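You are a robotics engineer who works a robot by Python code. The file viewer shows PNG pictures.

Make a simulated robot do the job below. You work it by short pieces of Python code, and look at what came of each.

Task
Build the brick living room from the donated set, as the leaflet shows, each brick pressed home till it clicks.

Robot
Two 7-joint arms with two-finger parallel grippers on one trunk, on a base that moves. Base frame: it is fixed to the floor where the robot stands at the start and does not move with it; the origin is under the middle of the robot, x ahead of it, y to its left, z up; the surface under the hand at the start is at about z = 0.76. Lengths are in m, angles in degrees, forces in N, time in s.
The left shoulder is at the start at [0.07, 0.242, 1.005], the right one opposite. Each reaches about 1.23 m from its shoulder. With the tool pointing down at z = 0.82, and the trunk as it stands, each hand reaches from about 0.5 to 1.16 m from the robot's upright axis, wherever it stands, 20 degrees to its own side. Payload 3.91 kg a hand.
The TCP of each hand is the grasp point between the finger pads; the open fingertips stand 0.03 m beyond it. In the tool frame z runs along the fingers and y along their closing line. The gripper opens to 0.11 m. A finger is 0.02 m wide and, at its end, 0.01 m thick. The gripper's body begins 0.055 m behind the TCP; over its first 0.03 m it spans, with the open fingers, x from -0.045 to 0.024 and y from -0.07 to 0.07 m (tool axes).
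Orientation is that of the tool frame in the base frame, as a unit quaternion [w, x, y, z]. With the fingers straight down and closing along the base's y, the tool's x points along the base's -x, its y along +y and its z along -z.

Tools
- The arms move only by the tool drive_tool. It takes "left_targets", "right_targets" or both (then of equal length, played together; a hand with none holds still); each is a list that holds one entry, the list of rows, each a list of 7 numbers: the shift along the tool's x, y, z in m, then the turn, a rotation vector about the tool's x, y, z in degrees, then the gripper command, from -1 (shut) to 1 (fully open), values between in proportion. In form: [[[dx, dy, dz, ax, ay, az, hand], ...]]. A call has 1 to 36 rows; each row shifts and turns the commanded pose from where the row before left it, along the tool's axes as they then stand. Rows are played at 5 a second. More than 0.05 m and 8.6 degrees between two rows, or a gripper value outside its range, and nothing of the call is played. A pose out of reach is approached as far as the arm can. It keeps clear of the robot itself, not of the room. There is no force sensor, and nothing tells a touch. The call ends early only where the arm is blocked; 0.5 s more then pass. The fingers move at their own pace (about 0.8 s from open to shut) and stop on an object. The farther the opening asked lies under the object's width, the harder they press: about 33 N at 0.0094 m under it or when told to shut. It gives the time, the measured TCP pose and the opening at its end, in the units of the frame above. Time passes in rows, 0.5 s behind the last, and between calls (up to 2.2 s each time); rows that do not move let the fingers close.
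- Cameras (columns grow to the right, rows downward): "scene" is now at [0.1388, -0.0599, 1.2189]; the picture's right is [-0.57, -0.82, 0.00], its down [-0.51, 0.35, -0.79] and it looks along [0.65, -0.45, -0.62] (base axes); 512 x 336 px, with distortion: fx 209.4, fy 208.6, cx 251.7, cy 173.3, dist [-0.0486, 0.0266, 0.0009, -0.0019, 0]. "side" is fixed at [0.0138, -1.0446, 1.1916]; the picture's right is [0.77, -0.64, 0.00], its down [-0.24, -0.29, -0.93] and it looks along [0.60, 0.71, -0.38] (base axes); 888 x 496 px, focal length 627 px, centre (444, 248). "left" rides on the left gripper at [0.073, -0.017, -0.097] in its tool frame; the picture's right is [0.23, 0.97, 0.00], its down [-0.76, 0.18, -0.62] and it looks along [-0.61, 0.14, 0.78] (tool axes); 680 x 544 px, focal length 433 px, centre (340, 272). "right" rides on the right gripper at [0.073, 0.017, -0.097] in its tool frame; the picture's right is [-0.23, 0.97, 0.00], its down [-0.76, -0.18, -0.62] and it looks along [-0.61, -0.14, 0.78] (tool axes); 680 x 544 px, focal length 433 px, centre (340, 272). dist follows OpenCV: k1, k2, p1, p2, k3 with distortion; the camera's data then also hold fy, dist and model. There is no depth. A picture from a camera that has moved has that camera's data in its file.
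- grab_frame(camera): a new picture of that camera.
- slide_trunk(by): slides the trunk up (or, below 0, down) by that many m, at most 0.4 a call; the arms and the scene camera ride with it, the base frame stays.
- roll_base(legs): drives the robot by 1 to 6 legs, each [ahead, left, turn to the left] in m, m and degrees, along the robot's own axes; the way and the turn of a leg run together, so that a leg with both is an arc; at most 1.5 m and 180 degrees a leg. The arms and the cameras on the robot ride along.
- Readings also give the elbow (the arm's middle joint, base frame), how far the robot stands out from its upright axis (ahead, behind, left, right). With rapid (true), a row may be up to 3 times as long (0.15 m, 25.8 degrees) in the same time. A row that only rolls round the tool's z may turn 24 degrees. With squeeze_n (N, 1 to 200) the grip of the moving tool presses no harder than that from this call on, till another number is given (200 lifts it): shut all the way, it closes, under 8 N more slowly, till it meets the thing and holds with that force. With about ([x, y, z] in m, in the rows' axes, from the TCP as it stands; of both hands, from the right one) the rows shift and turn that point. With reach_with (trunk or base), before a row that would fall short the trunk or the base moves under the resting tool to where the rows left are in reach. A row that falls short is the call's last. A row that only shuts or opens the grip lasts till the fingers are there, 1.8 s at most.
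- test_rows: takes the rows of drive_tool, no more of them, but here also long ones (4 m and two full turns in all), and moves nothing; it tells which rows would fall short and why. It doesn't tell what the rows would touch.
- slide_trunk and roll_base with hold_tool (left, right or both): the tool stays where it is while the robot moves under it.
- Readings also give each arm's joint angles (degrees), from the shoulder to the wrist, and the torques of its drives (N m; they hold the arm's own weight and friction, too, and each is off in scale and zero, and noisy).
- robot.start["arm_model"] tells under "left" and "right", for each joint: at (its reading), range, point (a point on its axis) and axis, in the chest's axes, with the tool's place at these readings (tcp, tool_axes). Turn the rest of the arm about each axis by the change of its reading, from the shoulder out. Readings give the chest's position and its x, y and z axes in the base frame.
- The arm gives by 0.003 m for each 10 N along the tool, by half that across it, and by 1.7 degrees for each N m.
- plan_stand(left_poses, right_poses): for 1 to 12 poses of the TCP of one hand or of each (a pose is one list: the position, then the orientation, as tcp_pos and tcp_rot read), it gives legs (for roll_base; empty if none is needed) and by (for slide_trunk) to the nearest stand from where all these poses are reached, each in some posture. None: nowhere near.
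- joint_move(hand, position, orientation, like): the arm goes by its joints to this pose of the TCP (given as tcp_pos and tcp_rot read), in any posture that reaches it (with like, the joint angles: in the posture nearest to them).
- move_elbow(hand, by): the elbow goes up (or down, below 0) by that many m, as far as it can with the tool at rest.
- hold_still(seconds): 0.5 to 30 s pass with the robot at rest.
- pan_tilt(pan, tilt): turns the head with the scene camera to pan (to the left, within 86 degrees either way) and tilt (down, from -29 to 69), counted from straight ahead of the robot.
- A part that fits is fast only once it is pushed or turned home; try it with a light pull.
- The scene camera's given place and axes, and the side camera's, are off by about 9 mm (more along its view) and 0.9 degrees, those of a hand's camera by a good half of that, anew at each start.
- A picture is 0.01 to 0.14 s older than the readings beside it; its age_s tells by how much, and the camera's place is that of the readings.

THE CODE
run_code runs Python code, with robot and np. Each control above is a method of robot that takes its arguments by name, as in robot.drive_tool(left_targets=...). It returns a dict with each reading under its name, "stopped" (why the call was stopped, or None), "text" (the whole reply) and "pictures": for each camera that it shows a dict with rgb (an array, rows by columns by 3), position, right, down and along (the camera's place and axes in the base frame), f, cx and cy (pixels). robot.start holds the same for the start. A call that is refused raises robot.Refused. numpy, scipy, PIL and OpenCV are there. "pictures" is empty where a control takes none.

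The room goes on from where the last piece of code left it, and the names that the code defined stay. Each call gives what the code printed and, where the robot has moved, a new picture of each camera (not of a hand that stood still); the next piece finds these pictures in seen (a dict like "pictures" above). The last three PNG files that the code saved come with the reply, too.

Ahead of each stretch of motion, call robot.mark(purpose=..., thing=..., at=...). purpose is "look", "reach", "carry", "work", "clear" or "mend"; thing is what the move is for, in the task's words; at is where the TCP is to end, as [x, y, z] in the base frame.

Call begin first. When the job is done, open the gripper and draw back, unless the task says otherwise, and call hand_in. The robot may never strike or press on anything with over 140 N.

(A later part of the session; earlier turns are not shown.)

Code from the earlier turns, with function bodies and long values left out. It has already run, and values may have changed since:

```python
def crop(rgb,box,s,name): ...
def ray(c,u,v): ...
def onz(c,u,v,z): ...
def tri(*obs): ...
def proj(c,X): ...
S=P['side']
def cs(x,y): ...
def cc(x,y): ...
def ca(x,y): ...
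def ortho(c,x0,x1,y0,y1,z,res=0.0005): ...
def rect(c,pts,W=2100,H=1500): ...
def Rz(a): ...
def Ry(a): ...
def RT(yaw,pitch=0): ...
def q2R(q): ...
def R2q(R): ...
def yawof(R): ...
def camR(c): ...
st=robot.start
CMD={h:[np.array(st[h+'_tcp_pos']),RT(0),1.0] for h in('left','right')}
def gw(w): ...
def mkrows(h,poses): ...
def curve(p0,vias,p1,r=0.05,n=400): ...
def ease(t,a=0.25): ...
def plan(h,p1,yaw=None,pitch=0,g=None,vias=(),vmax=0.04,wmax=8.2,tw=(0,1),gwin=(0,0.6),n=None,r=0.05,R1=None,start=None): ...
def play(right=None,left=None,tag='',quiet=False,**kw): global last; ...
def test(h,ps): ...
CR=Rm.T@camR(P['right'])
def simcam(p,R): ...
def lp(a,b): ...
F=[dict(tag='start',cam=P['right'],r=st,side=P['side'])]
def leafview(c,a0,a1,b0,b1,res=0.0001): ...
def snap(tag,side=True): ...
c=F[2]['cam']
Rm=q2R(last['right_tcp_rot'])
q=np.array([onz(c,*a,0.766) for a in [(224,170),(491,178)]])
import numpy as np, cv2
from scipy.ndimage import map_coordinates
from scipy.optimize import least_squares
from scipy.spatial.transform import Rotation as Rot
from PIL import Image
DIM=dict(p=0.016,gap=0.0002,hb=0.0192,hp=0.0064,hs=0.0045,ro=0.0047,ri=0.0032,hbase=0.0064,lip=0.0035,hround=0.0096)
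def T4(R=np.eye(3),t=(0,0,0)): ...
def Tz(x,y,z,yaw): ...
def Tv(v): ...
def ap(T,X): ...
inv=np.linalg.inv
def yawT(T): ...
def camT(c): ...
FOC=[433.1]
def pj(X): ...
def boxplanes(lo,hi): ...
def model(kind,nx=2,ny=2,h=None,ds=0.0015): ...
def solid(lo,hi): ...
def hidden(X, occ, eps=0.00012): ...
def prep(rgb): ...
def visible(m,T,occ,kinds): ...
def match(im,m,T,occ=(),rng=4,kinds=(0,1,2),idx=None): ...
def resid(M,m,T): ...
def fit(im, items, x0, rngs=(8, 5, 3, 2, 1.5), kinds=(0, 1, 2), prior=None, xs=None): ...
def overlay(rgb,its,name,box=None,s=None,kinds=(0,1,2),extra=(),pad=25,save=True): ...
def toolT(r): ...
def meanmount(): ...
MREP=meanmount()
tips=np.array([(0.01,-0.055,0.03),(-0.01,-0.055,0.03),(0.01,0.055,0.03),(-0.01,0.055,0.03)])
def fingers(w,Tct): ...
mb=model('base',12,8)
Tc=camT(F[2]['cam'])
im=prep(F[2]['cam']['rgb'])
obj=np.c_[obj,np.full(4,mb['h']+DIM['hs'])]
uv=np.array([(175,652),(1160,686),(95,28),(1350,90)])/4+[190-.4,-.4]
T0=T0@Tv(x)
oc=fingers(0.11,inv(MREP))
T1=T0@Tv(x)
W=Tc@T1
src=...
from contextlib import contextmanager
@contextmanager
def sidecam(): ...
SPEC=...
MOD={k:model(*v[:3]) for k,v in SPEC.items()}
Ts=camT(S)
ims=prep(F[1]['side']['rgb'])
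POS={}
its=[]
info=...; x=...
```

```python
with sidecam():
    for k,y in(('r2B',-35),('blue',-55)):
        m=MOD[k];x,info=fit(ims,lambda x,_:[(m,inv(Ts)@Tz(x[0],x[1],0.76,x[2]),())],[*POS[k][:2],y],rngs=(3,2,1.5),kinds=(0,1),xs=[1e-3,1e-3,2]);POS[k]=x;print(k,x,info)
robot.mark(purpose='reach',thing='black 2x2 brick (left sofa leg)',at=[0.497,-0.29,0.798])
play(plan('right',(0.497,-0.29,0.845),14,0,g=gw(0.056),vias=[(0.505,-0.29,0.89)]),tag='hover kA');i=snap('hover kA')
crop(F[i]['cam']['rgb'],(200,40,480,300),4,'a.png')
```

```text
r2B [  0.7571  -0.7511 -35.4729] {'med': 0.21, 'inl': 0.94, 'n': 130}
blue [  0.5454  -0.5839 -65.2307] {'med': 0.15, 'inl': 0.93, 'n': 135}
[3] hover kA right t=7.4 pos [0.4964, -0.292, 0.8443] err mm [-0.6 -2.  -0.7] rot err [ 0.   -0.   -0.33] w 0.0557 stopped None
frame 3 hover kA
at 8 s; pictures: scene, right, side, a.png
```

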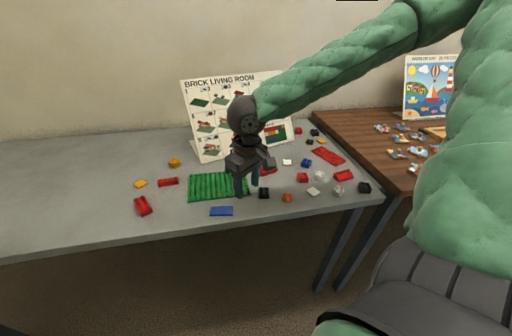

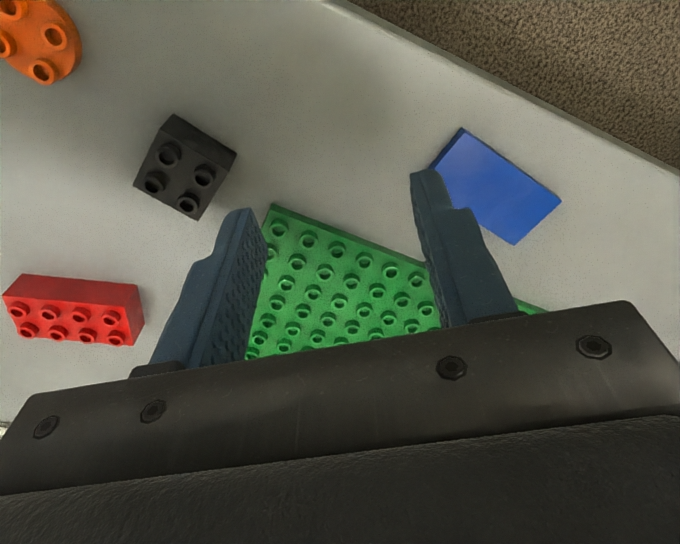

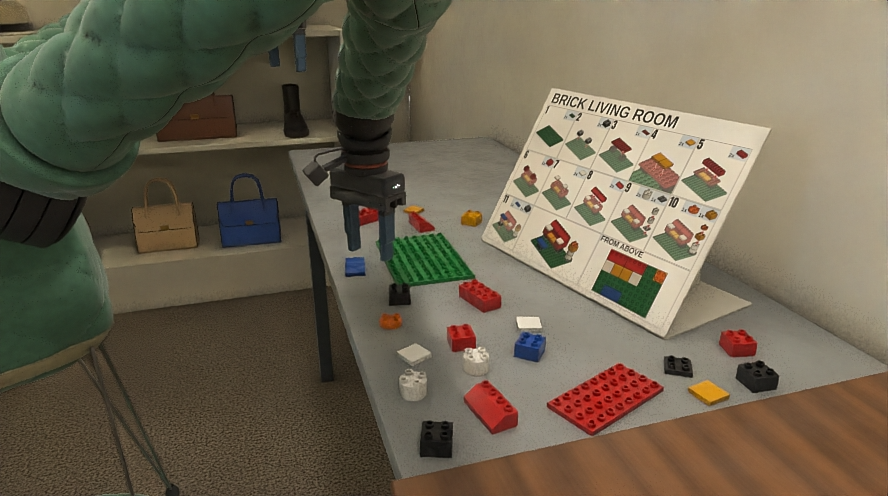

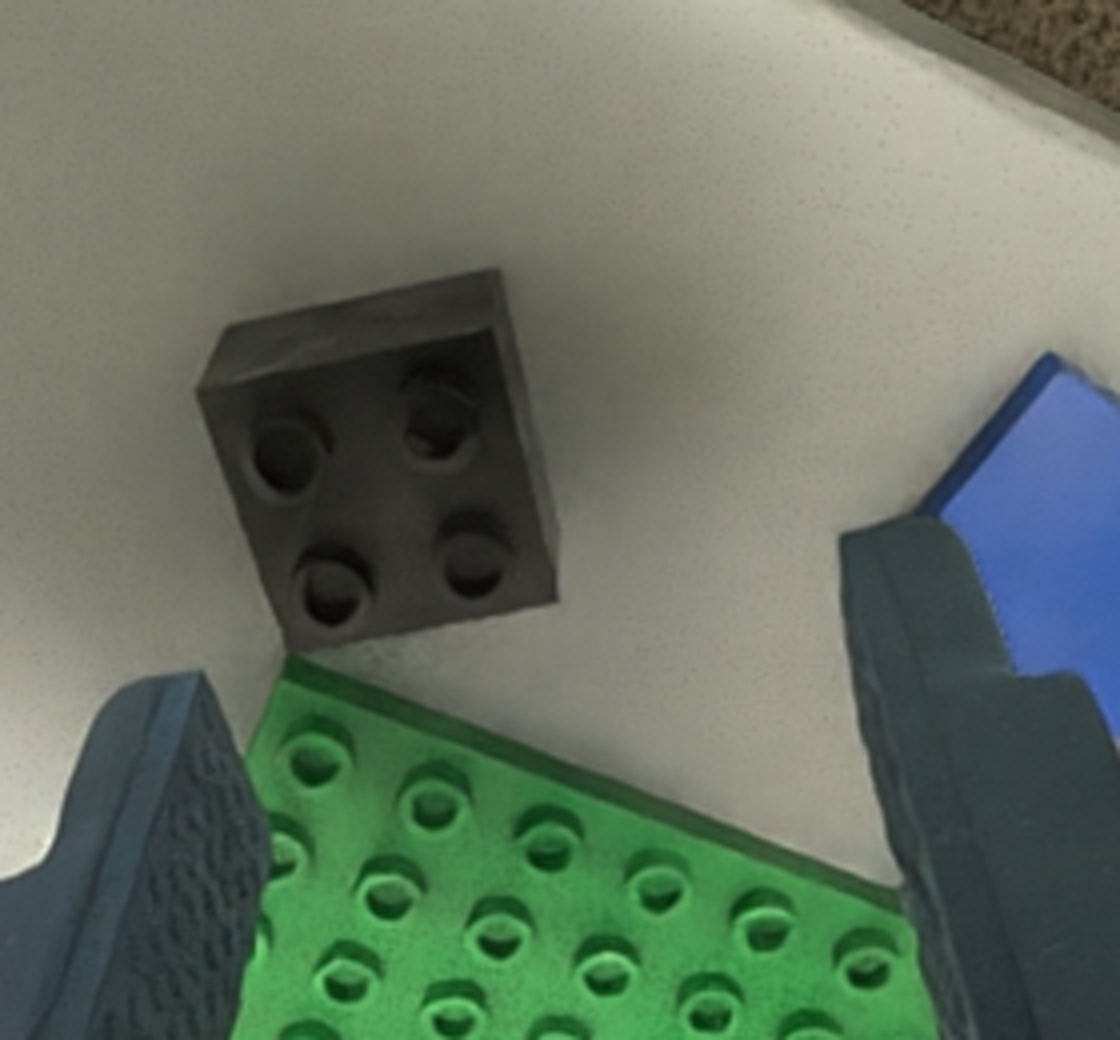

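```python
i=snap('hover kA again')
print(F[3]['cam']['position'],seen['right']['position'],F[4]['cam']['position'])
print(F[3]['cam']['right'],seen['right']['right'],F[4]['cam']['right'])
Image.fromarray(np.hstack([F[3]['cam']['rgb'],F[4]['cam']['rgb']])).save('a.png')
Image.fromarray(cv2.resize(np.vstack([F[3]['side']['rgb'][180:470,320:800],F[4]['side']['rgb'][180:470,320:800]]),None,fx=2,fy=2,interpolation=cv2.INTER_CUBIC)).save('b.png')
```

```text
frame 4 hover kA again
[ 0.4222 -0.2916  0.943 ] [ 0.4206 -0.2925  0.9411] [ 0.4206 -0.2925  0.9411]
[-0.0085  1.      0.0021] [-0.0091  1.     -0.0003] [-0.0091  1.     -0.0003]
at 8 s; pictures: a.png, b.png
```

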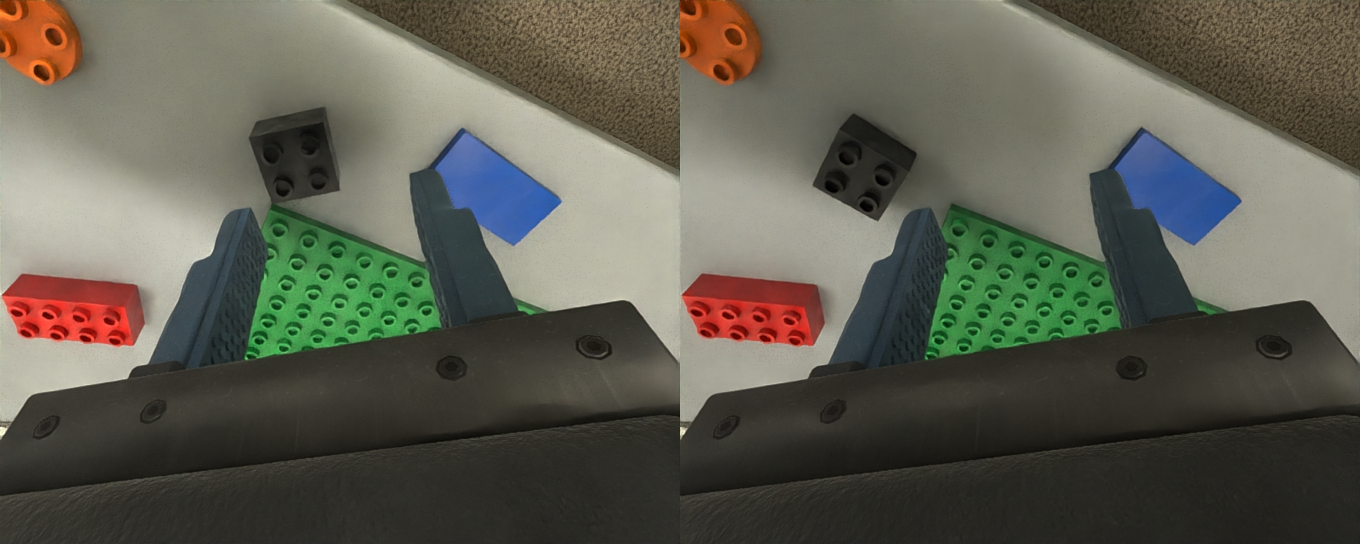

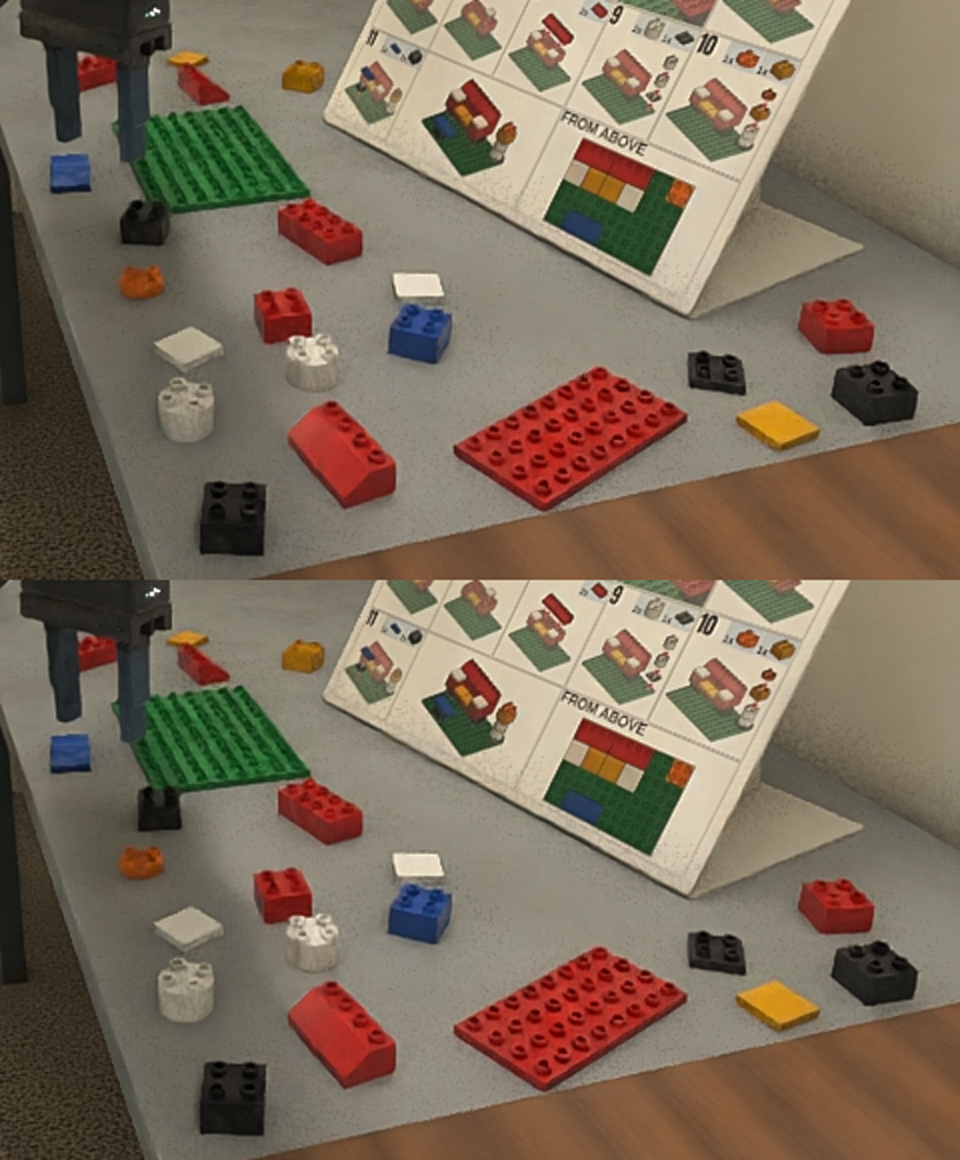

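```python
F[0]['cmd']=[np.array(st['right_tcp_pos']),RT(0),1.];F[1]['cmd']=[np.array([0.735,-0.375,1.02]),RT(0,28),1.]
MREP=T4(meanmount()[:3,:3],(0.073,0.017,-0.0968))
def toolprior(f):
    A=[toolT(f['r']),camT(f['cam'])@inv(MREP),T4(f['cmd'][1],f['cmd'][0])]
    return T4(Rot.from_matrix([a[:3,:3] for a in A]).mean().as_matrix(),np.average([a[:3,3] for a in A],0,weights=[1,1,0.5]))
MOD['base']=mb;POS['base']=np.array([0.625,-0.262,-114.3])
MOUNT=MREP@Tv(np.array([0,0,-0.012,0,0,0]));ZT=0.76
def occF(f,M=None): return fingers(f['r']['right_gripper_width']+0.002,inv(MOUNT if M is None else M))
def fitobj(fi,k,x0=None,rngs=(14,9,5,3,2,1.5),Tc=None,z=None,kinds=(0,1,2),multi=False,extra=()):
    f=F[fi];im=f.setdefault('im',prep(f['cam']['rgb']));Tc=toolprior(f)@MOUNT if Tc is None else Tc;Ti=inv(Tc);oc=occF(f)+list(extra)
    x0=POS[k] if x0 is None else x0;z=ZT if z is None else z;best=None
    for d in ([(0,0,0)] if not multi else [(a,b,0) for a in(-.005,0,.005) for b in(-.005,0,.005)]):
        try:x,info=fit(im,lambda x,_:[(MOD[k],Ti@Tz(x[0],x[1],z,x[2]),oc)],np.array(x0)+d,rngs=rngs,kinds=kinds,xs=[1e-3,1e-3,2])
        except Exception as e:continue
        if best is None or info['inl']>best[1]['inl']:best=(x,info)
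    return best[0],best[1],(MOD[k],Ti@Tz(best[0][0],best[0][1],z,best[0][2]),oc)
OBS={0:['plate','blue','r2A','wA','oA','r4R','kp','base'],2:['base','r4R','sL'],4:['base','r4R','bt','kA']}
POS['kA']=np.array([0.495,-0.34,-22.]);POS['oA'][2]=-10
FT={}
for fi,ks in OBS.items():
    its=[]
    for k in ks:
        x,info,it=fitobj(fi,k,rngs=(8,5,3,2,1.5),multi=True);print(fi,k,x,np.round((x-POS[k])*[1e3,1e3,1],1),info);its.append(it);FT[fi,k]=it[1]
    overlay(F[fi]['cam']['rgb'],its,{0:'a',2:'b',4:'c'}[fi]+'.png',box=(0,0,680,380),s=2.2)
```

```text
0 plate [ 0.5331 -0.7096 -1.8102] [-6.4 -2.7 -0.3] {'med': 0.32, 'inl': 0.73, 'n': 741}
0 blue [  0.5386  -0.588  -65.0743] [-6.8 -4.1  0.2] {'med': 0.28, 'inl': 0.91, 'n': 195}
0 r2A [  0.4864  -0.5151 -28.3097] [-5.8 -4.4  0.4] {'med': 0.36, 'inl': 0.82, 'n': 195}
0 wA [  0.5897  -0.5393 -39.7715] [-7.  -4.8  0.6] {'med': 0.19, 'inl': 0.87, 'n': 120}
0 oA [  0.4626  -0.5694 -34.6691] [ -5.5  -3.9 -24.7] {'med': 0.46, 'inl': 0.7, 'n': 129}
0 r4R [ 0.5886 -0.4422 82.8714] [-6.5 -6.   0.2] {'med': 0.31, 'inl': 0.76, 'n': 193}
0 kp [  0.651   -0.7293 -55.4711] [-7.9 -4.1 -0.1] {'med': 0.53, 'inl': 0.7, 'n': 162}
0 base [   0.6194   -0.2652 -113.9975] [-5.6 -3.2  0.3] {'med': 0.42, 'inl': 0.68, 'n': 424}
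2 base [   0.6187   -0.2644 -114.2047] [-6.3 -2.4  0.1] {'med': 0.58, 'inl': 0.61, 'n': 1263}
2 r4R [ 0.5879 -0.4401 83.1354] [-7.2 -3.8  0.4] {'med': 0.58, 'inl': 0.62, 'n': 306}
2 sL [ 0.7228 -0.1269 71.7906] [-8.  -4.1 -1.1] {'med': 0.44, 'inl': 0.4, 'n': 287}
4 base [   0.6191   -0.2645 -114.1875] [-5.9 -2.5  0.1] {'med': 0.58, 'inl': 0.59, 'n': 432}
4 r4R [ 0.5878 -0.4408 83.1645] [-7.3 -4.6  0.4] {'med': 0.53, 'inl': 0.7, 'n': 277}
4 bt [ 0.5144 -0.2167 57.7861] [-4.3 -4.6  0.4] {'med': 0.16, 'inl': 0.59, 'n': 128}
4 kA [  0.5047  -0.3386 -37.2064] [  9.7   1.4 -15.2] {'med': 0.5, 'inl': 0.19, 'n': 169}
at 8 s; pictures: a.png, b.png, c.png
```

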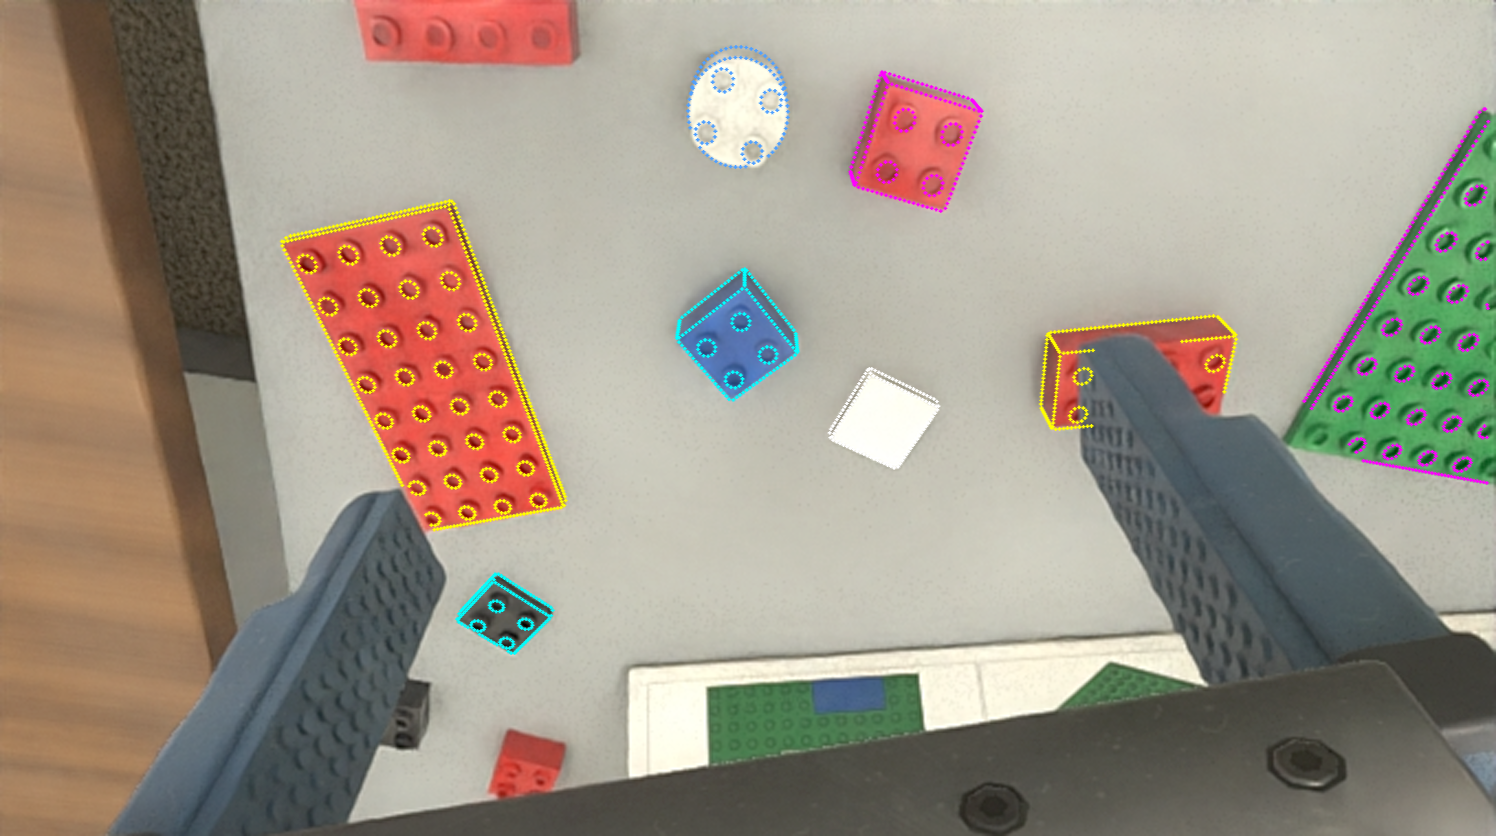

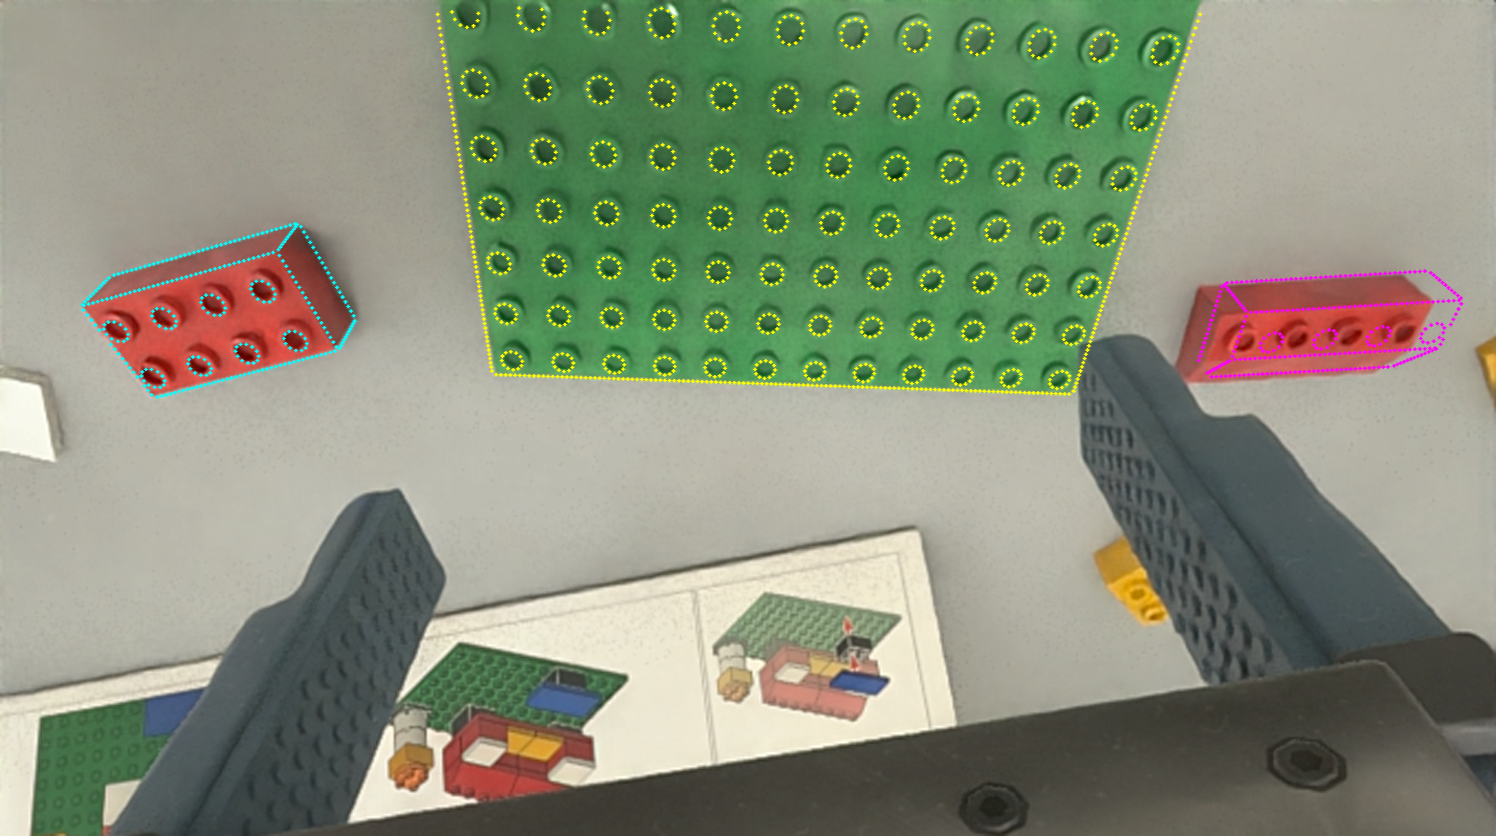

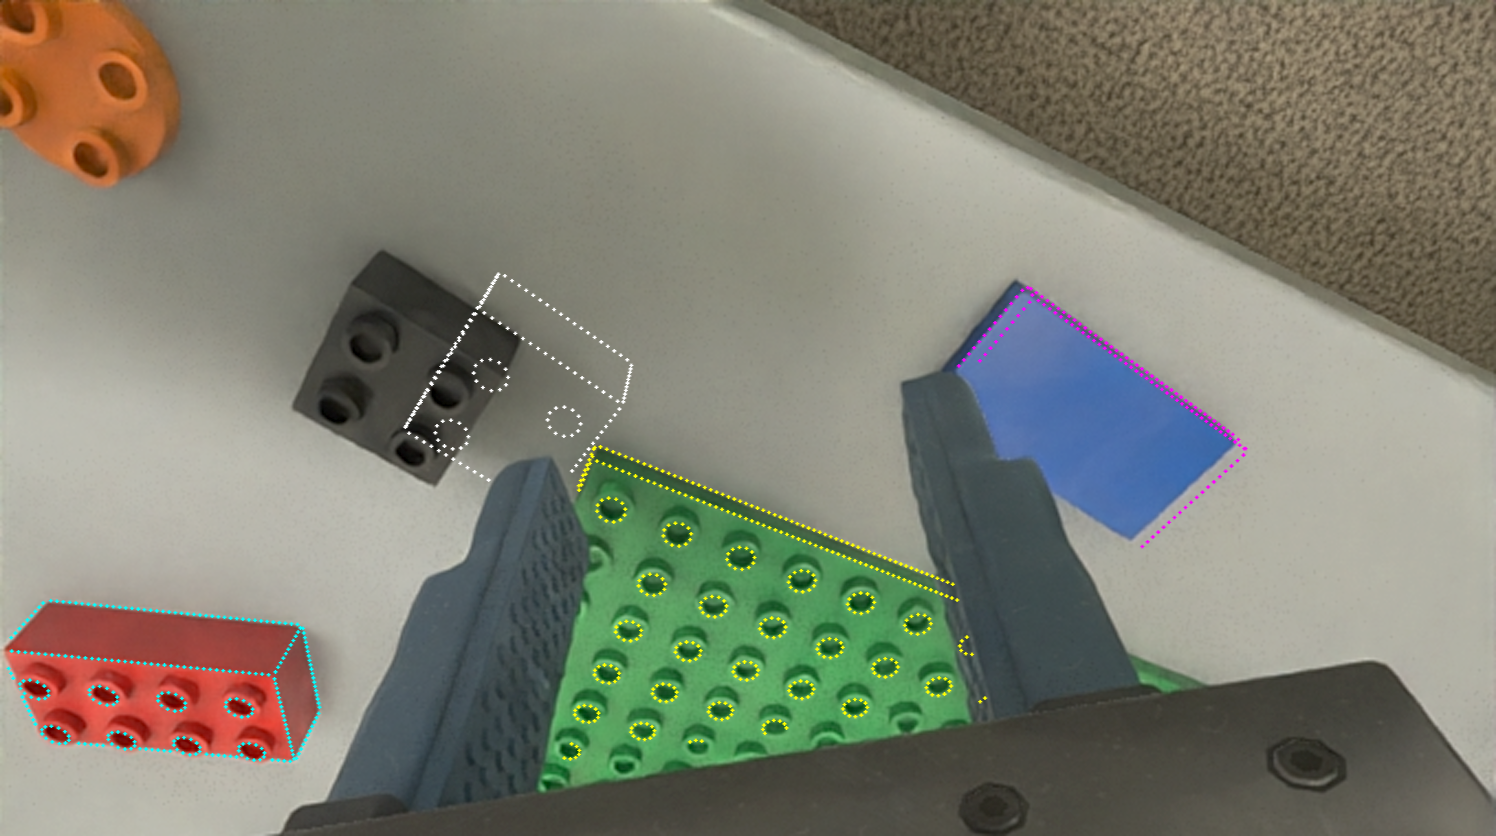

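```python
def coarse(im,m,Ti,x0,z,oc,dxy=0.012,dyaw=9,step=0.001,ystep=3,kinds=(0,1,2)):
    b=cv2.GaussianBlur(im,(0,0),1.0);gx=cv2.Sobel(b,cv2.CV_32F,1,0)/8;gy=cv2.Sobel(b,cv2.CV_32F,0,1)/8
    Jxx=(gx*gx).sum(2);Jxy=(gx*gy).sum(2);Jyy=(gy*gy).sum(2);H,W=Jxx.shape
    g=np.arange(-dxy,dxy+1e-9,step);D=np.array([(a,b_,0) for a in g for b_ in g]);Dc=D@Ti[:3,:3].T;best=(-1,None)
    for dy in np.arange(-dyaw,dyaw+1e-9,ystep):
        T=Ti@Tz(x0[0],x0[1],z,x0[2]+dy);i=visible(m,T,oc,kinds)
        if len(i)>400:i=i[np.linspace(0,len(i)-1,400).astype(int)]
        X=ap(T,m['P'][i]);t=pj(X+1e-4*m['T'][i]@T[:3,:3].T)-pj(X);t/=np.linalg.norm(t,axis=1)[:,None];nx,ny=-t[:,1],t[:,0]
        uv=np.round(pj((X[None]+Dc[:,None]).reshape(-1,3))).astype(int).reshape(len(D),-1,2);u=uv[...,0].clip(0,W-1);v=uv[...,1].clip(0,H-1)
        a,b2,c=Jxx[v,u],Jxy[v,u],Jyy[v,u]
        sn=np.sqrt(np.maximum(a*nx*nx+2*b2*nx*ny+c*ny*ny,0));stt=np.sqrt(np.maximum(a*ny*ny-2*b2*nx*ny+c*nx*nx,0))
        s=np.sqrt(np.clip(sn-stt,0,20)).mean(1);j=s.argmax()
        if s[j]>best[0]:best=(s[j],np.array([x0[0]+D[j,0],x0[1]+D[j,1],x0[2]+dy]))
    return best[1]
def fitobj(fi,k,x0=None,Tc=None,z=None,kinds=(0,1,2),extra=(),dxy=0.012,dyaw=9):
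    f=F[fi]
    if 'im' not in f:f['im']=prep(f['cam']['rgb'])
    im=f['im'];Tc=f.get('tool',None) if False else Tc
    if Tc is None:Tc=(f['tool'] if 'tool' in f else toolprior(f))@MOUNT
    Ti=inv(Tc);oc=occF(f)+list(extra);x0=POS[k] if x0 is None else x0;z=ZT if z is None else z
    x=coarse(im,MOD[k],Ti,x0,z,oc,dxy,dyaw,kinds=kinds) if dxy else x0
    x,info=fit(im,lambda x,_:[(MOD[k],Ti@Tz(x[0],x[1],z,x[2]),oc)],x,rngs=(4,2.5,1.5,1.5),kinds=kinds,xs=[1e-3,1e-3,2])
    return x,info,(MOD[k],Ti@Tz(x[0],x[1],z,x[2]),oc)
POSside={k:v.copy() for k,v in POS.items()}
for k in SPEC:POS[k]=POS[k]+[-0.0066,-0.0045,0]
POS['base']=np.array([0.619,-0.2646,-114.2]);POS['kA']=np.array([0.495,-0.36,-37.]);POS['oA'][2]=-34.7
OBS={0:['plate','blue','r2A','wA','oA','r4R','kp','base'],2:['base','r4R','sL'],4:['base','r4R','bt','kA']}
for fi,ks in OBS.items():
    for k in ks:
        x,info,it=fitobj(fi,k,dxy=0.006 if k in('base','plate') else 0.014,dyaw=0 if k=='base' else 6);print(fi,k,x,info);POS[k]=x
# joint fit
TIPS=[((0.01,-0.05505),(180.5,221.5)),((0.01,0.05505),(490.3,156.5)),((0.01,-0.02785),(250.0,207.0)),((0.01,0.02785),(409.5,173.75)),((-0.01,-0.05505),(202.5,261.2)),((-0.01,0.05505),(491.2,207.0))]
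def BA(OBS,dims=('gap','hb','hp','hs','ri','hbase','lip'),freef=True,iters=(3,2,1.5),usetips=True):
    global MOUNT,ZT,TIPE
    fr=list(OBS);ob=sorted({k for v in OBS.values() for k in v});pri={f:toolprior(F[f]) for f in fr}
    M0=MOUNT.copy();D0=dict(DIM);sp=lambda k:SPEC[k][:3] if k!='base' else('base',12,8)
    base={k:model(*sp(k)) for k in ob};dP={}
    for d in dims:
        DIM[d]+=1e-6
        for k in ob:
            Pn=model(*sp(k))['P'];dP[k,d]=(Pn-base[k]['P'])/1e-6 if len(Pn)==len(base[k]['P']) else 0*base[k]['P']
        DIM[d]=D0[d]
    nd=len(dims)
    def un(x):
        M=M0@Tv(x[:6]*1e-3);f=433.1+(x[6] if freef else 0);z=ZT+x[7]*1e-3;dd=x[10:10+nd]*1e-3;o=10+nd
        tl={fi:pri[fi]@Tv(x[o+6*j:o+6*j+6]*1e-3) for j,fi in enumerate(fr)};o+=6*len(fr)
        ps={k:POS[k]+x[o+3*j:o+3*j+3]*[1e-3,1e-3,1] for j,k in enumerate(ob)}
        ms={k:dict(base[k],P=base[k]['P']+sum(dP[k,d]*v for d,v in zip(dims,dd))) for k in ob}
        return M,f,z,dd,tl,ps,ms
    x=np.zeros(10+nd+6*len(fr)+3*len(ob));x[8]=1
    for rg in iters:
        M,f,z,dd,tl,ps,ms=un(x);FOC[0]=f;Ms={}
        for fi in fr:
            for k in OBS[fi]:
                T=inv(tl[fi]@M)@Tz(ps[k][0],ps[k][1],z,ps[k][2]);oc=occF(F[fi],M)+F[fi].get('occ',[])
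                Ms[fi,k]=match(F[fi]['im'],ms[k],T,rng=rg,idx=visible(base[k],T,oc,(0,1,2)))
        def res(x):
            M,f,z,dd,tl,ps,ms=un(x);FOC[0]=f;r=[]
            for (fi,k),Mm in Ms.items():
                e=resid(Mm,ms[k],inv(tl[fi]@M)@Tz(ps[k][0],ps[k][1],z,ps[k][2]))*Mm['w']
                r.append(np.sign(e)*np.sqrt(np.log1p((e/0.5)**2))*0.5)
            o=10+nd;r.append((x[o:o+6*len(fr)].reshape(-1,6)/[0.8,0.8,0.8,2.2,2.2,2.2]).ravel())
            v=inv(MREP)@M;r.append(np.r_[v[:3,3]/[0.005,0.005,0.01],Rot.from_matrix(v[:3,:3]).as_rotvec()/0.01,x[6]/5,x[10:10+nd]/2,(x[8]-1)/1.5,x[9]/1.0])
            if usetips:r.append(((pj(ap(inv(M),[(a,b+np.sign(b)*x[8]*1e-3,0.03+x[9]*1e-3) for (a,b),_ in TIPS]))-[q for _,q in TIPS])/[[.6],[.6],[.6],[.6],[1.5],[1.5]]).ravel())
            return np.concatenate(r)
        s=least_squares(res,x,x_scale='jac',max_nfev=15);x=s.x
    M,f,z,dd,tl,ps,ms=un(x);FOC[0]=f;sd=np.sqrt(np.diag(np.linalg.pinv(s.jac.T@s.jac)))
    v=inv(MREP)@M
    print('mount d',v[:3,3]*1e3,Rot.from_matrix(v[:3,:3]).as_rotvec(degrees=True),'sd',sd[:6]);print('f',f,sd[6],'z',z,sd[7],'tips e,dz',x[8:10],sd[8:10],'tipres',s.fun[-12:])
    print({d:(round((D0[d]+v)*1e3,2),round(q,2)) for d,v,q in zip(dims,dd,sd[10:])})
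    for fi in fr:print(fi,'tool-prior',(tl[fi][:3,3]-pri[fi][:3,3])*1e3,'tool-cmd',(tl[fi][:3,3]-F[fi]['cmd'][0])*1e3,Rot.from_matrix(tl[fi][:3,:3]@F[fi]['cmd'][1].T).as_rotvec(degrees=True))
    return dict(M=M,f=f,z=z,dims={d:D0[d]+v for d,v in zip(dims,dd)},tl=tl,ps=ps)
B=BA(OBS);FOC[0]=433.1
B=BA(OBS,freef=False)
```

```text
0 plate [ 0.5331 -0.7096 -1.811 ] {'med': 0.31, 'inl': 0.72, 'n': 741}
0 blue [  0.5386  -0.588  -65.0913] {'med': 0.27, 'inl': 0.91, 'n': 195}
0 r2A [  0.4864  -0.5151 -28.3124] {'med': 0.36, 'inl': 0.82, 'n': 195}
0 wA [  0.5897  -0.5393 -39.7944] {'med': 0.19, 'inl': 0.87, 'n': 120}
0 oA [  0.4626  -0.5694 -34.3945] {'med': 0.47, 'inl': 0.71, 'n': 129}
0 r4R [ 0.5886 -0.4422 82.8658] {'med': 0.31, 'inl': 0.75, 'n': 193}
0 kp [  0.651   -0.7293 -55.4697] {'med': 0.54, 'inl': 0.7, 'n': 162}
0 base [   0.6194   -0.2652 -114.0035] {'med': 0.41, 'inl': 0.68, 'n': 424}
2 base [   0.6187   -0.2644 -114.2   ] {'med': 0.58, 'inl': 0.61, 'n': 1263}
2 r4R [ 0.5879 -0.4401 83.128 ] {'med': 0.59, 'inl': 0.62, 'n': 306}
2 sL [ 0.7204 -0.1347 71.4503] {'med': 0.55, 'inl': 0.67, 'n': 269}
4 base [   0.6191   -0.2645 -114.1868] {'med': 0.58, 'inl': 0.6, 'n': 432}
4 r4R [ 0.5878 -0.4408 83.1571] {'med': 0.54, 'inl': 0.69, 'n': 277}
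4 bt [ 0.512  -0.2187 57.529 ] {'med': 0.37, 'inl': 0.51, 'n': 134}
4 kA [  0.5     -0.3606 -35.7774] {'med': 0.46, 'inl': 0.47, 'n': 166}
mount d [  1.813    1.3104 -12.914 ] [ 0.3721  0.0606 -0.0709] sd [0.3217 0.7015 1.3707 1.7091 1.9278 1.6321]
f 433.08399242034534 1.199927951616449 z 0.759762159653231 1.4700265804151866 tips e,dz [1.1725 0.1289] [0.3188 0.9854] tipres [ 0.1923 -0.0364  0.0329 -0.0125 -0.2257 -0.0874 -0.1187 -0.4734  0.3397  1.4034 -0.0086  0.3157]
{'gap': (np.float64(0.51), np.float64(0.06)), 'hb': (np.float64(18.68), np.float64(0.13)), 'hp': (np.float64(6.18), np.float64(0.24)), 'hs': (np.float64(4.54), np.float64(0.07)), 'ri': (np.float64(2.81), np.float64(0.02)), 'hbase': (np.float64(5.94), np.float64(0.15)), 'lip': (np.float64(6.46), np.float64(0.29))}
0 tool-prior [ 0.3296  0.0177 -0.5086] tool-cmd [ 0.1277  0.3    -0.9422] [ 0.0006  0.0363 -0.1065]
2 tool-prior [-0.0546  0.0109  0.5113] tool-cmd [-0.2905  1.1349  2.8862] [-0.0383  0.2121 -0.0472]
4 tool-prior [-0.275  -0.0286 -0.0027] tool-cmd [-1.1852 -1.5693 -0.6325] [ 0.0166  0.0409 -0.3279]
mount d [  1.8129   1.3105 -12.9195] [ 0.3721  0.0606 -0.071 ] sd [0.3215 0.7015 1.3069 1.7088 1.9268 1.6301]
f 433.1 4.99999999999879 z 0.7597590422197061 1.4527518649427775 tips e,dz [1.1725 0.129 ] [0.3188 0.9854] tipres [ 0.1921 -0.0367  0.0327 -0.012  -0.2255 -0.0877 -0.1184 -0.4732  0.3394  1.4033 -0.0084  0.3157]
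{'gap': (np.float64(0.51), np.float64(0.06)), 'hb': (np.float64(18.68), np.float64(0.13)), 'hp': (np.float64(6.18), np.float64(0.23)), 'hs': (np.float64(4.54), np.float64(0.07)), 'ri': (np.float64(2.81), np.float64(0.02)), 'hbase': (np.float64(5.94), np.float64(0.15)), 'lip': (np.float64(6.46), np.float64(0.29))}
0 tool-prior [ 0.3288  0.0187 -0.5074] tool-cmd [ 0.1269  0.301  -0.941 ] [ 0.0006  0.0362 -0.1063]
2 tool-prior [-0.0542  0.0108  0.5111] tool-cmd [-0.2901  1.1347  2.8861] [-0.0382  0.2124 -0.0473]
4 tool-prior [-0.2745 -0.0295 -0.0038] tool-cmd [-1.1847 -1.5701 -0.6336] [ 0.0166  0.0408 -0.3278]
at 8 s; pictures: none, as the robot has not moved
```

```python
MOUNT=B['M'];ZT=0.7598;FOC[0]=433.1
DIM.update(gap=0.0004,hb=0.019,hp=0.0063,hs=0.0045,ri=0.00285,hbase=0.0061,lip=0.0064)
SPEC['base']=('base',12,8);MOD={k:model(*v[:3]) for k,v in SPEC.items()}
for k,v in B['ps'].items():POS[k]=v
for fi,T in B['tl'].items():F[fi]['tool']=T
dxy=np.mean([POS[k][:2]-POSside[k][:2] for k in('plate','blue','r2A','wA','r4R','kp')],0);print(dxy,{k:POS[k] for k in B['ps']})
x,info,it=fitobj(4,'kA');print(x,info);POS['kA']=x
robot.mark(purpose='reach',thing='black 2x2 brick (left sofa leg)',at=[x[0],x[1],0.798])
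play(plan('right',(x[0],x[1],0.826),x[2],0,g=gw(0.048),vias=[(x[0],x[1]+0.004,0.843)],vmax=0.025,tw=(0,0.9)),tag='hover kA');i=snap('hover kA2')
x,info,it=fitobj(i,'kA');print(x,info)
xb,info,it2=fitobj(i,'base',dxy=0.004,dyaw=0);print(xb,info)
overlay(F[i]['cam']['rgb'],[it,it2],'a.png',box=(180,80,520,340))
```

```text
[-0.0073 -0.0017] {'base': array([   0.6187,   -0.2623, -114.0649]), 'blue': array([  0.5382,  -0.5856, -64.7443]), 'bt': array([ 0.5114, -0.2163, 57.3224]), 'kA': array([  0.4994,  -0.3593, -35.7051]), 'kp': array([  0.6503,  -0.7264, -55.5097]), 'oA': array([  0.462 ,  -0.567 , -32.9686]), 'plate': array([ 0.5328, -0.7073, -1.5684]), 'r2A': array([  0.4858,  -0.5125, -28.0713]), 'r4R': array([ 0.5877, -0.4394, 83.0914]), 'sL': array([ 0.7202, -0.1314, 71.961 ]), 'wA': array([  0.589 ,  -0.5366, -39.2941])}
[  0.4992  -0.3592 -35.7578] {'med': 0.2, 'inl': 0.94, 'n': 167}
[4] hover kA right t=9.9 pos [0.4989, -0.3599, 0.8258] err mm [-0.3 -0.7 -0.2] rot err [ 0.    0.   -0.24] w 0.0477 stopped None
frame 5 hover kA2
[  0.5122  -0.3585 -34.8388] {'med': 0.27, 'inl': 0.22, 'n': 171}
[   0.6192   -0.2618 -113.8802] {'med': 0.32, 'inl': 0.9, 'n': 523}
at 10 s; pictures: scene, right, side, a.png
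```

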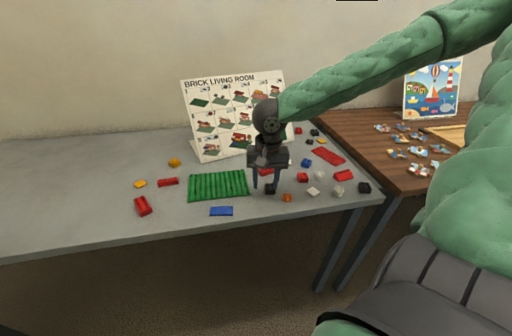

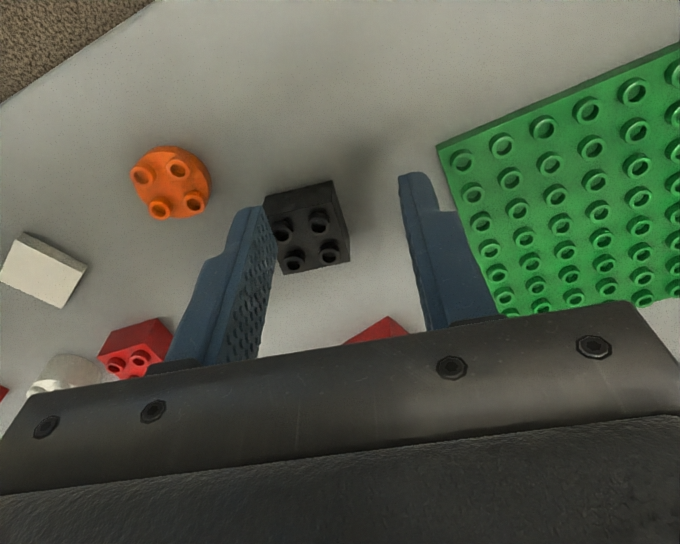

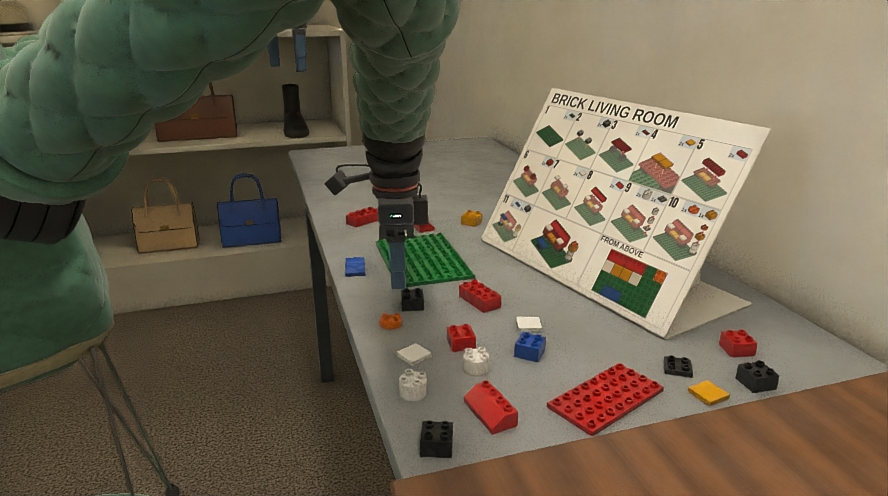

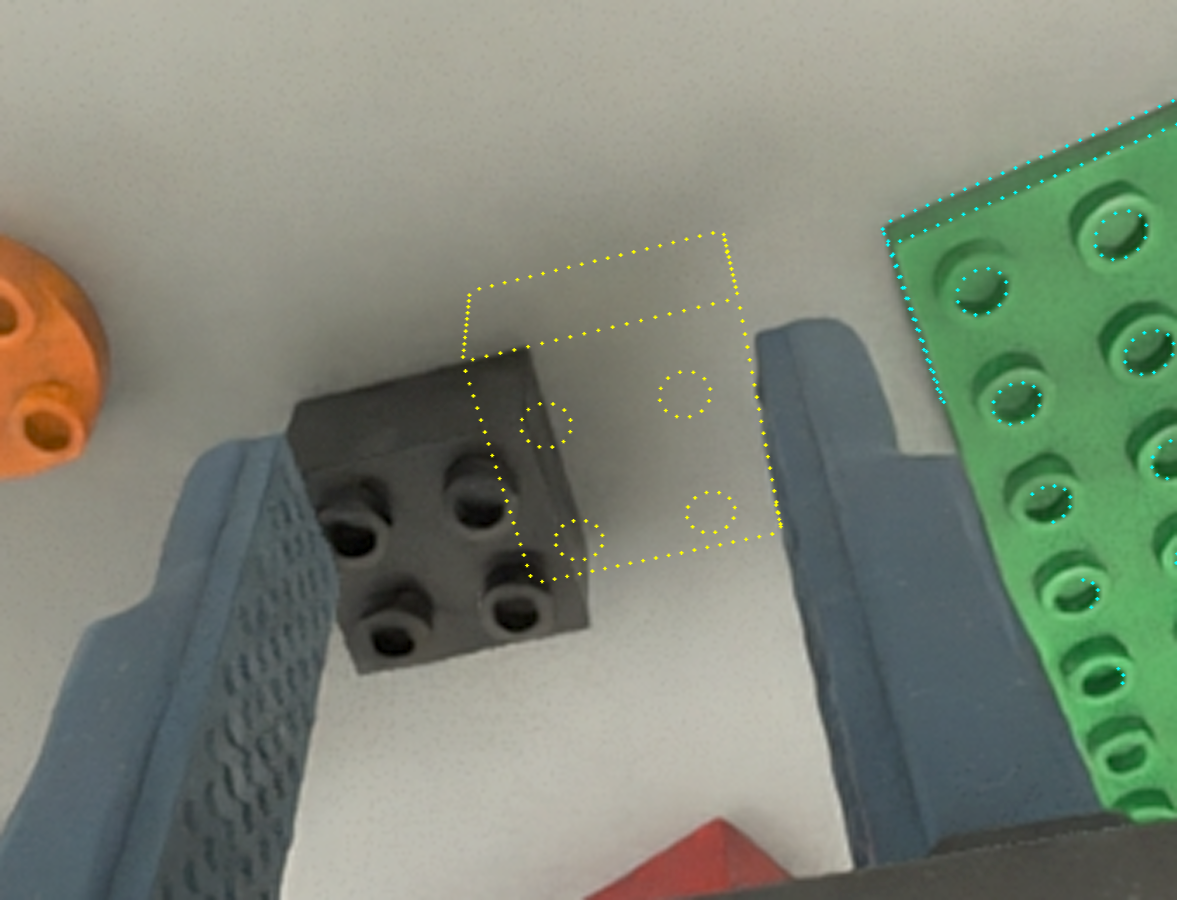

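```python
x5,info,it=fitobj(5,'kA',x0=np.array([0.512,-0.385,-36]),dxy=0.018);print(x5,info)
last=robot.hold_still(seconds=0.5)
i=snap('hover kA3')
x,info,it=fitobj(i,'kA',x0=x5);print(x,info,last['clock'])
xb,info,it2=fitobj(i,'base',dxy=0.004,dyaw=0);print(xb,info)
POS['kA']=x
overlay(F[i]['cam']['rgb'],[it,it2],'a.png',box=(180,80,520,340))
```

```text
[  0.5046  -0.3852 -34.3115] {'med': 0.33, 'inl': 0.82, 'n': 173}
frame 6 hover kA3
[  0.504   -0.385  -34.4792] {'med': 0.32, 'inl': 0.81, 'n': 172} 10.4
[   0.6189   -0.2621 -113.954 ] {'med': 0.31, 'inl': 0.87, 'n': 526}
at 10 s; pictures: scene, side, a.png
```

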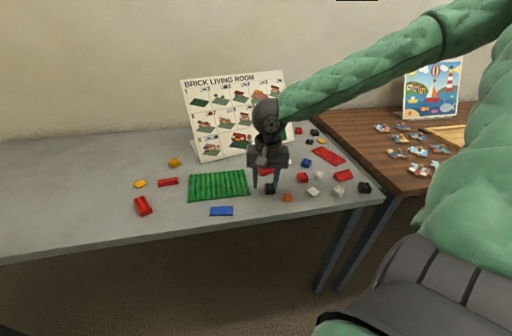

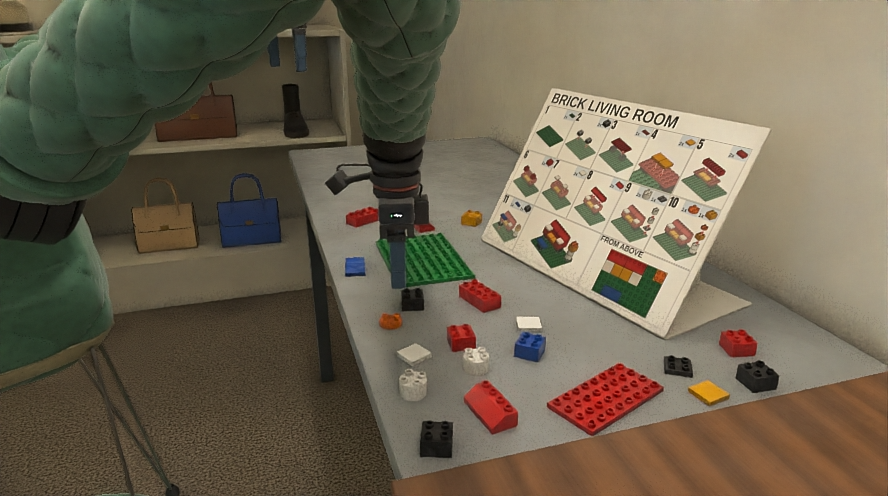

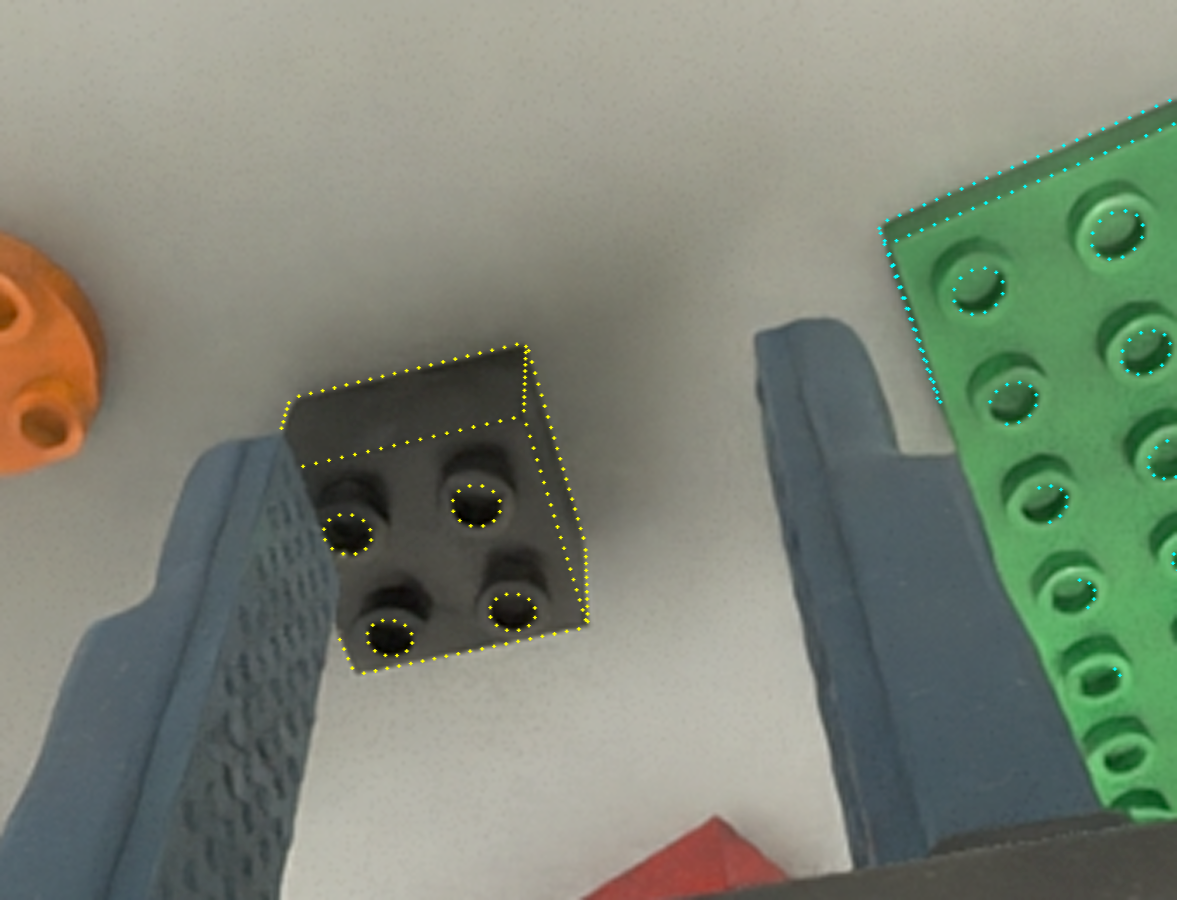

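```python
def grip(g): return [(CMD['right'][0],CMD['right'][1],g)]
def then(ps,g,n=1): return ps+[(ps[-1][0],ps[-1][1],g)]*n
x=POS['kA']
robot.mark(purpose='reach',thing='black 2x2 brick (left sofa leg)',at=[x[0],x[1],0.798])
ps=plan('right',(x[0],x[1],0.798),x[2],0,vias=[(x[0],x[1],0.822)],vmax=0.014,tw=(0,0.6),r=0.012)
play(then(ps,-1),tag='grasp kA');i=snap('grasp kA')
x,info,it=fitobj(i,'kA',dxy=0.005);print(x,info)
xb,info,it2=fitobj(i,'base',dxy=0.004,dyaw=0);print(xb,info)
print('in tool',(MOUNT@it[1])[:3,3]*1e3)
overlay(F[i]['cam']['rgb'],[it,it2],'a.png',box=(220,120,520,340))
```

```text
[5] grasp kA right t=12.8 pos [0.5039, -0.3845, 0.7981] err mm [-0.1  0.5  0.1] rot err [ 0.08 -0.14 -0.18] w 0.0306 stopped None
frame 7 grasp kA
[  0.5048  -0.3848 -34.4017] {'med': 0.16, 'inl': 0.9, 'n': 154}
[   0.6193   -0.2617 -114.0801] {'med': 0.36, 'inl': 0.85, 'n': 397}
in tool [-0.9814  0.0659 38.7335]
at 13 s; pictures: scene, right, side, a.png
```

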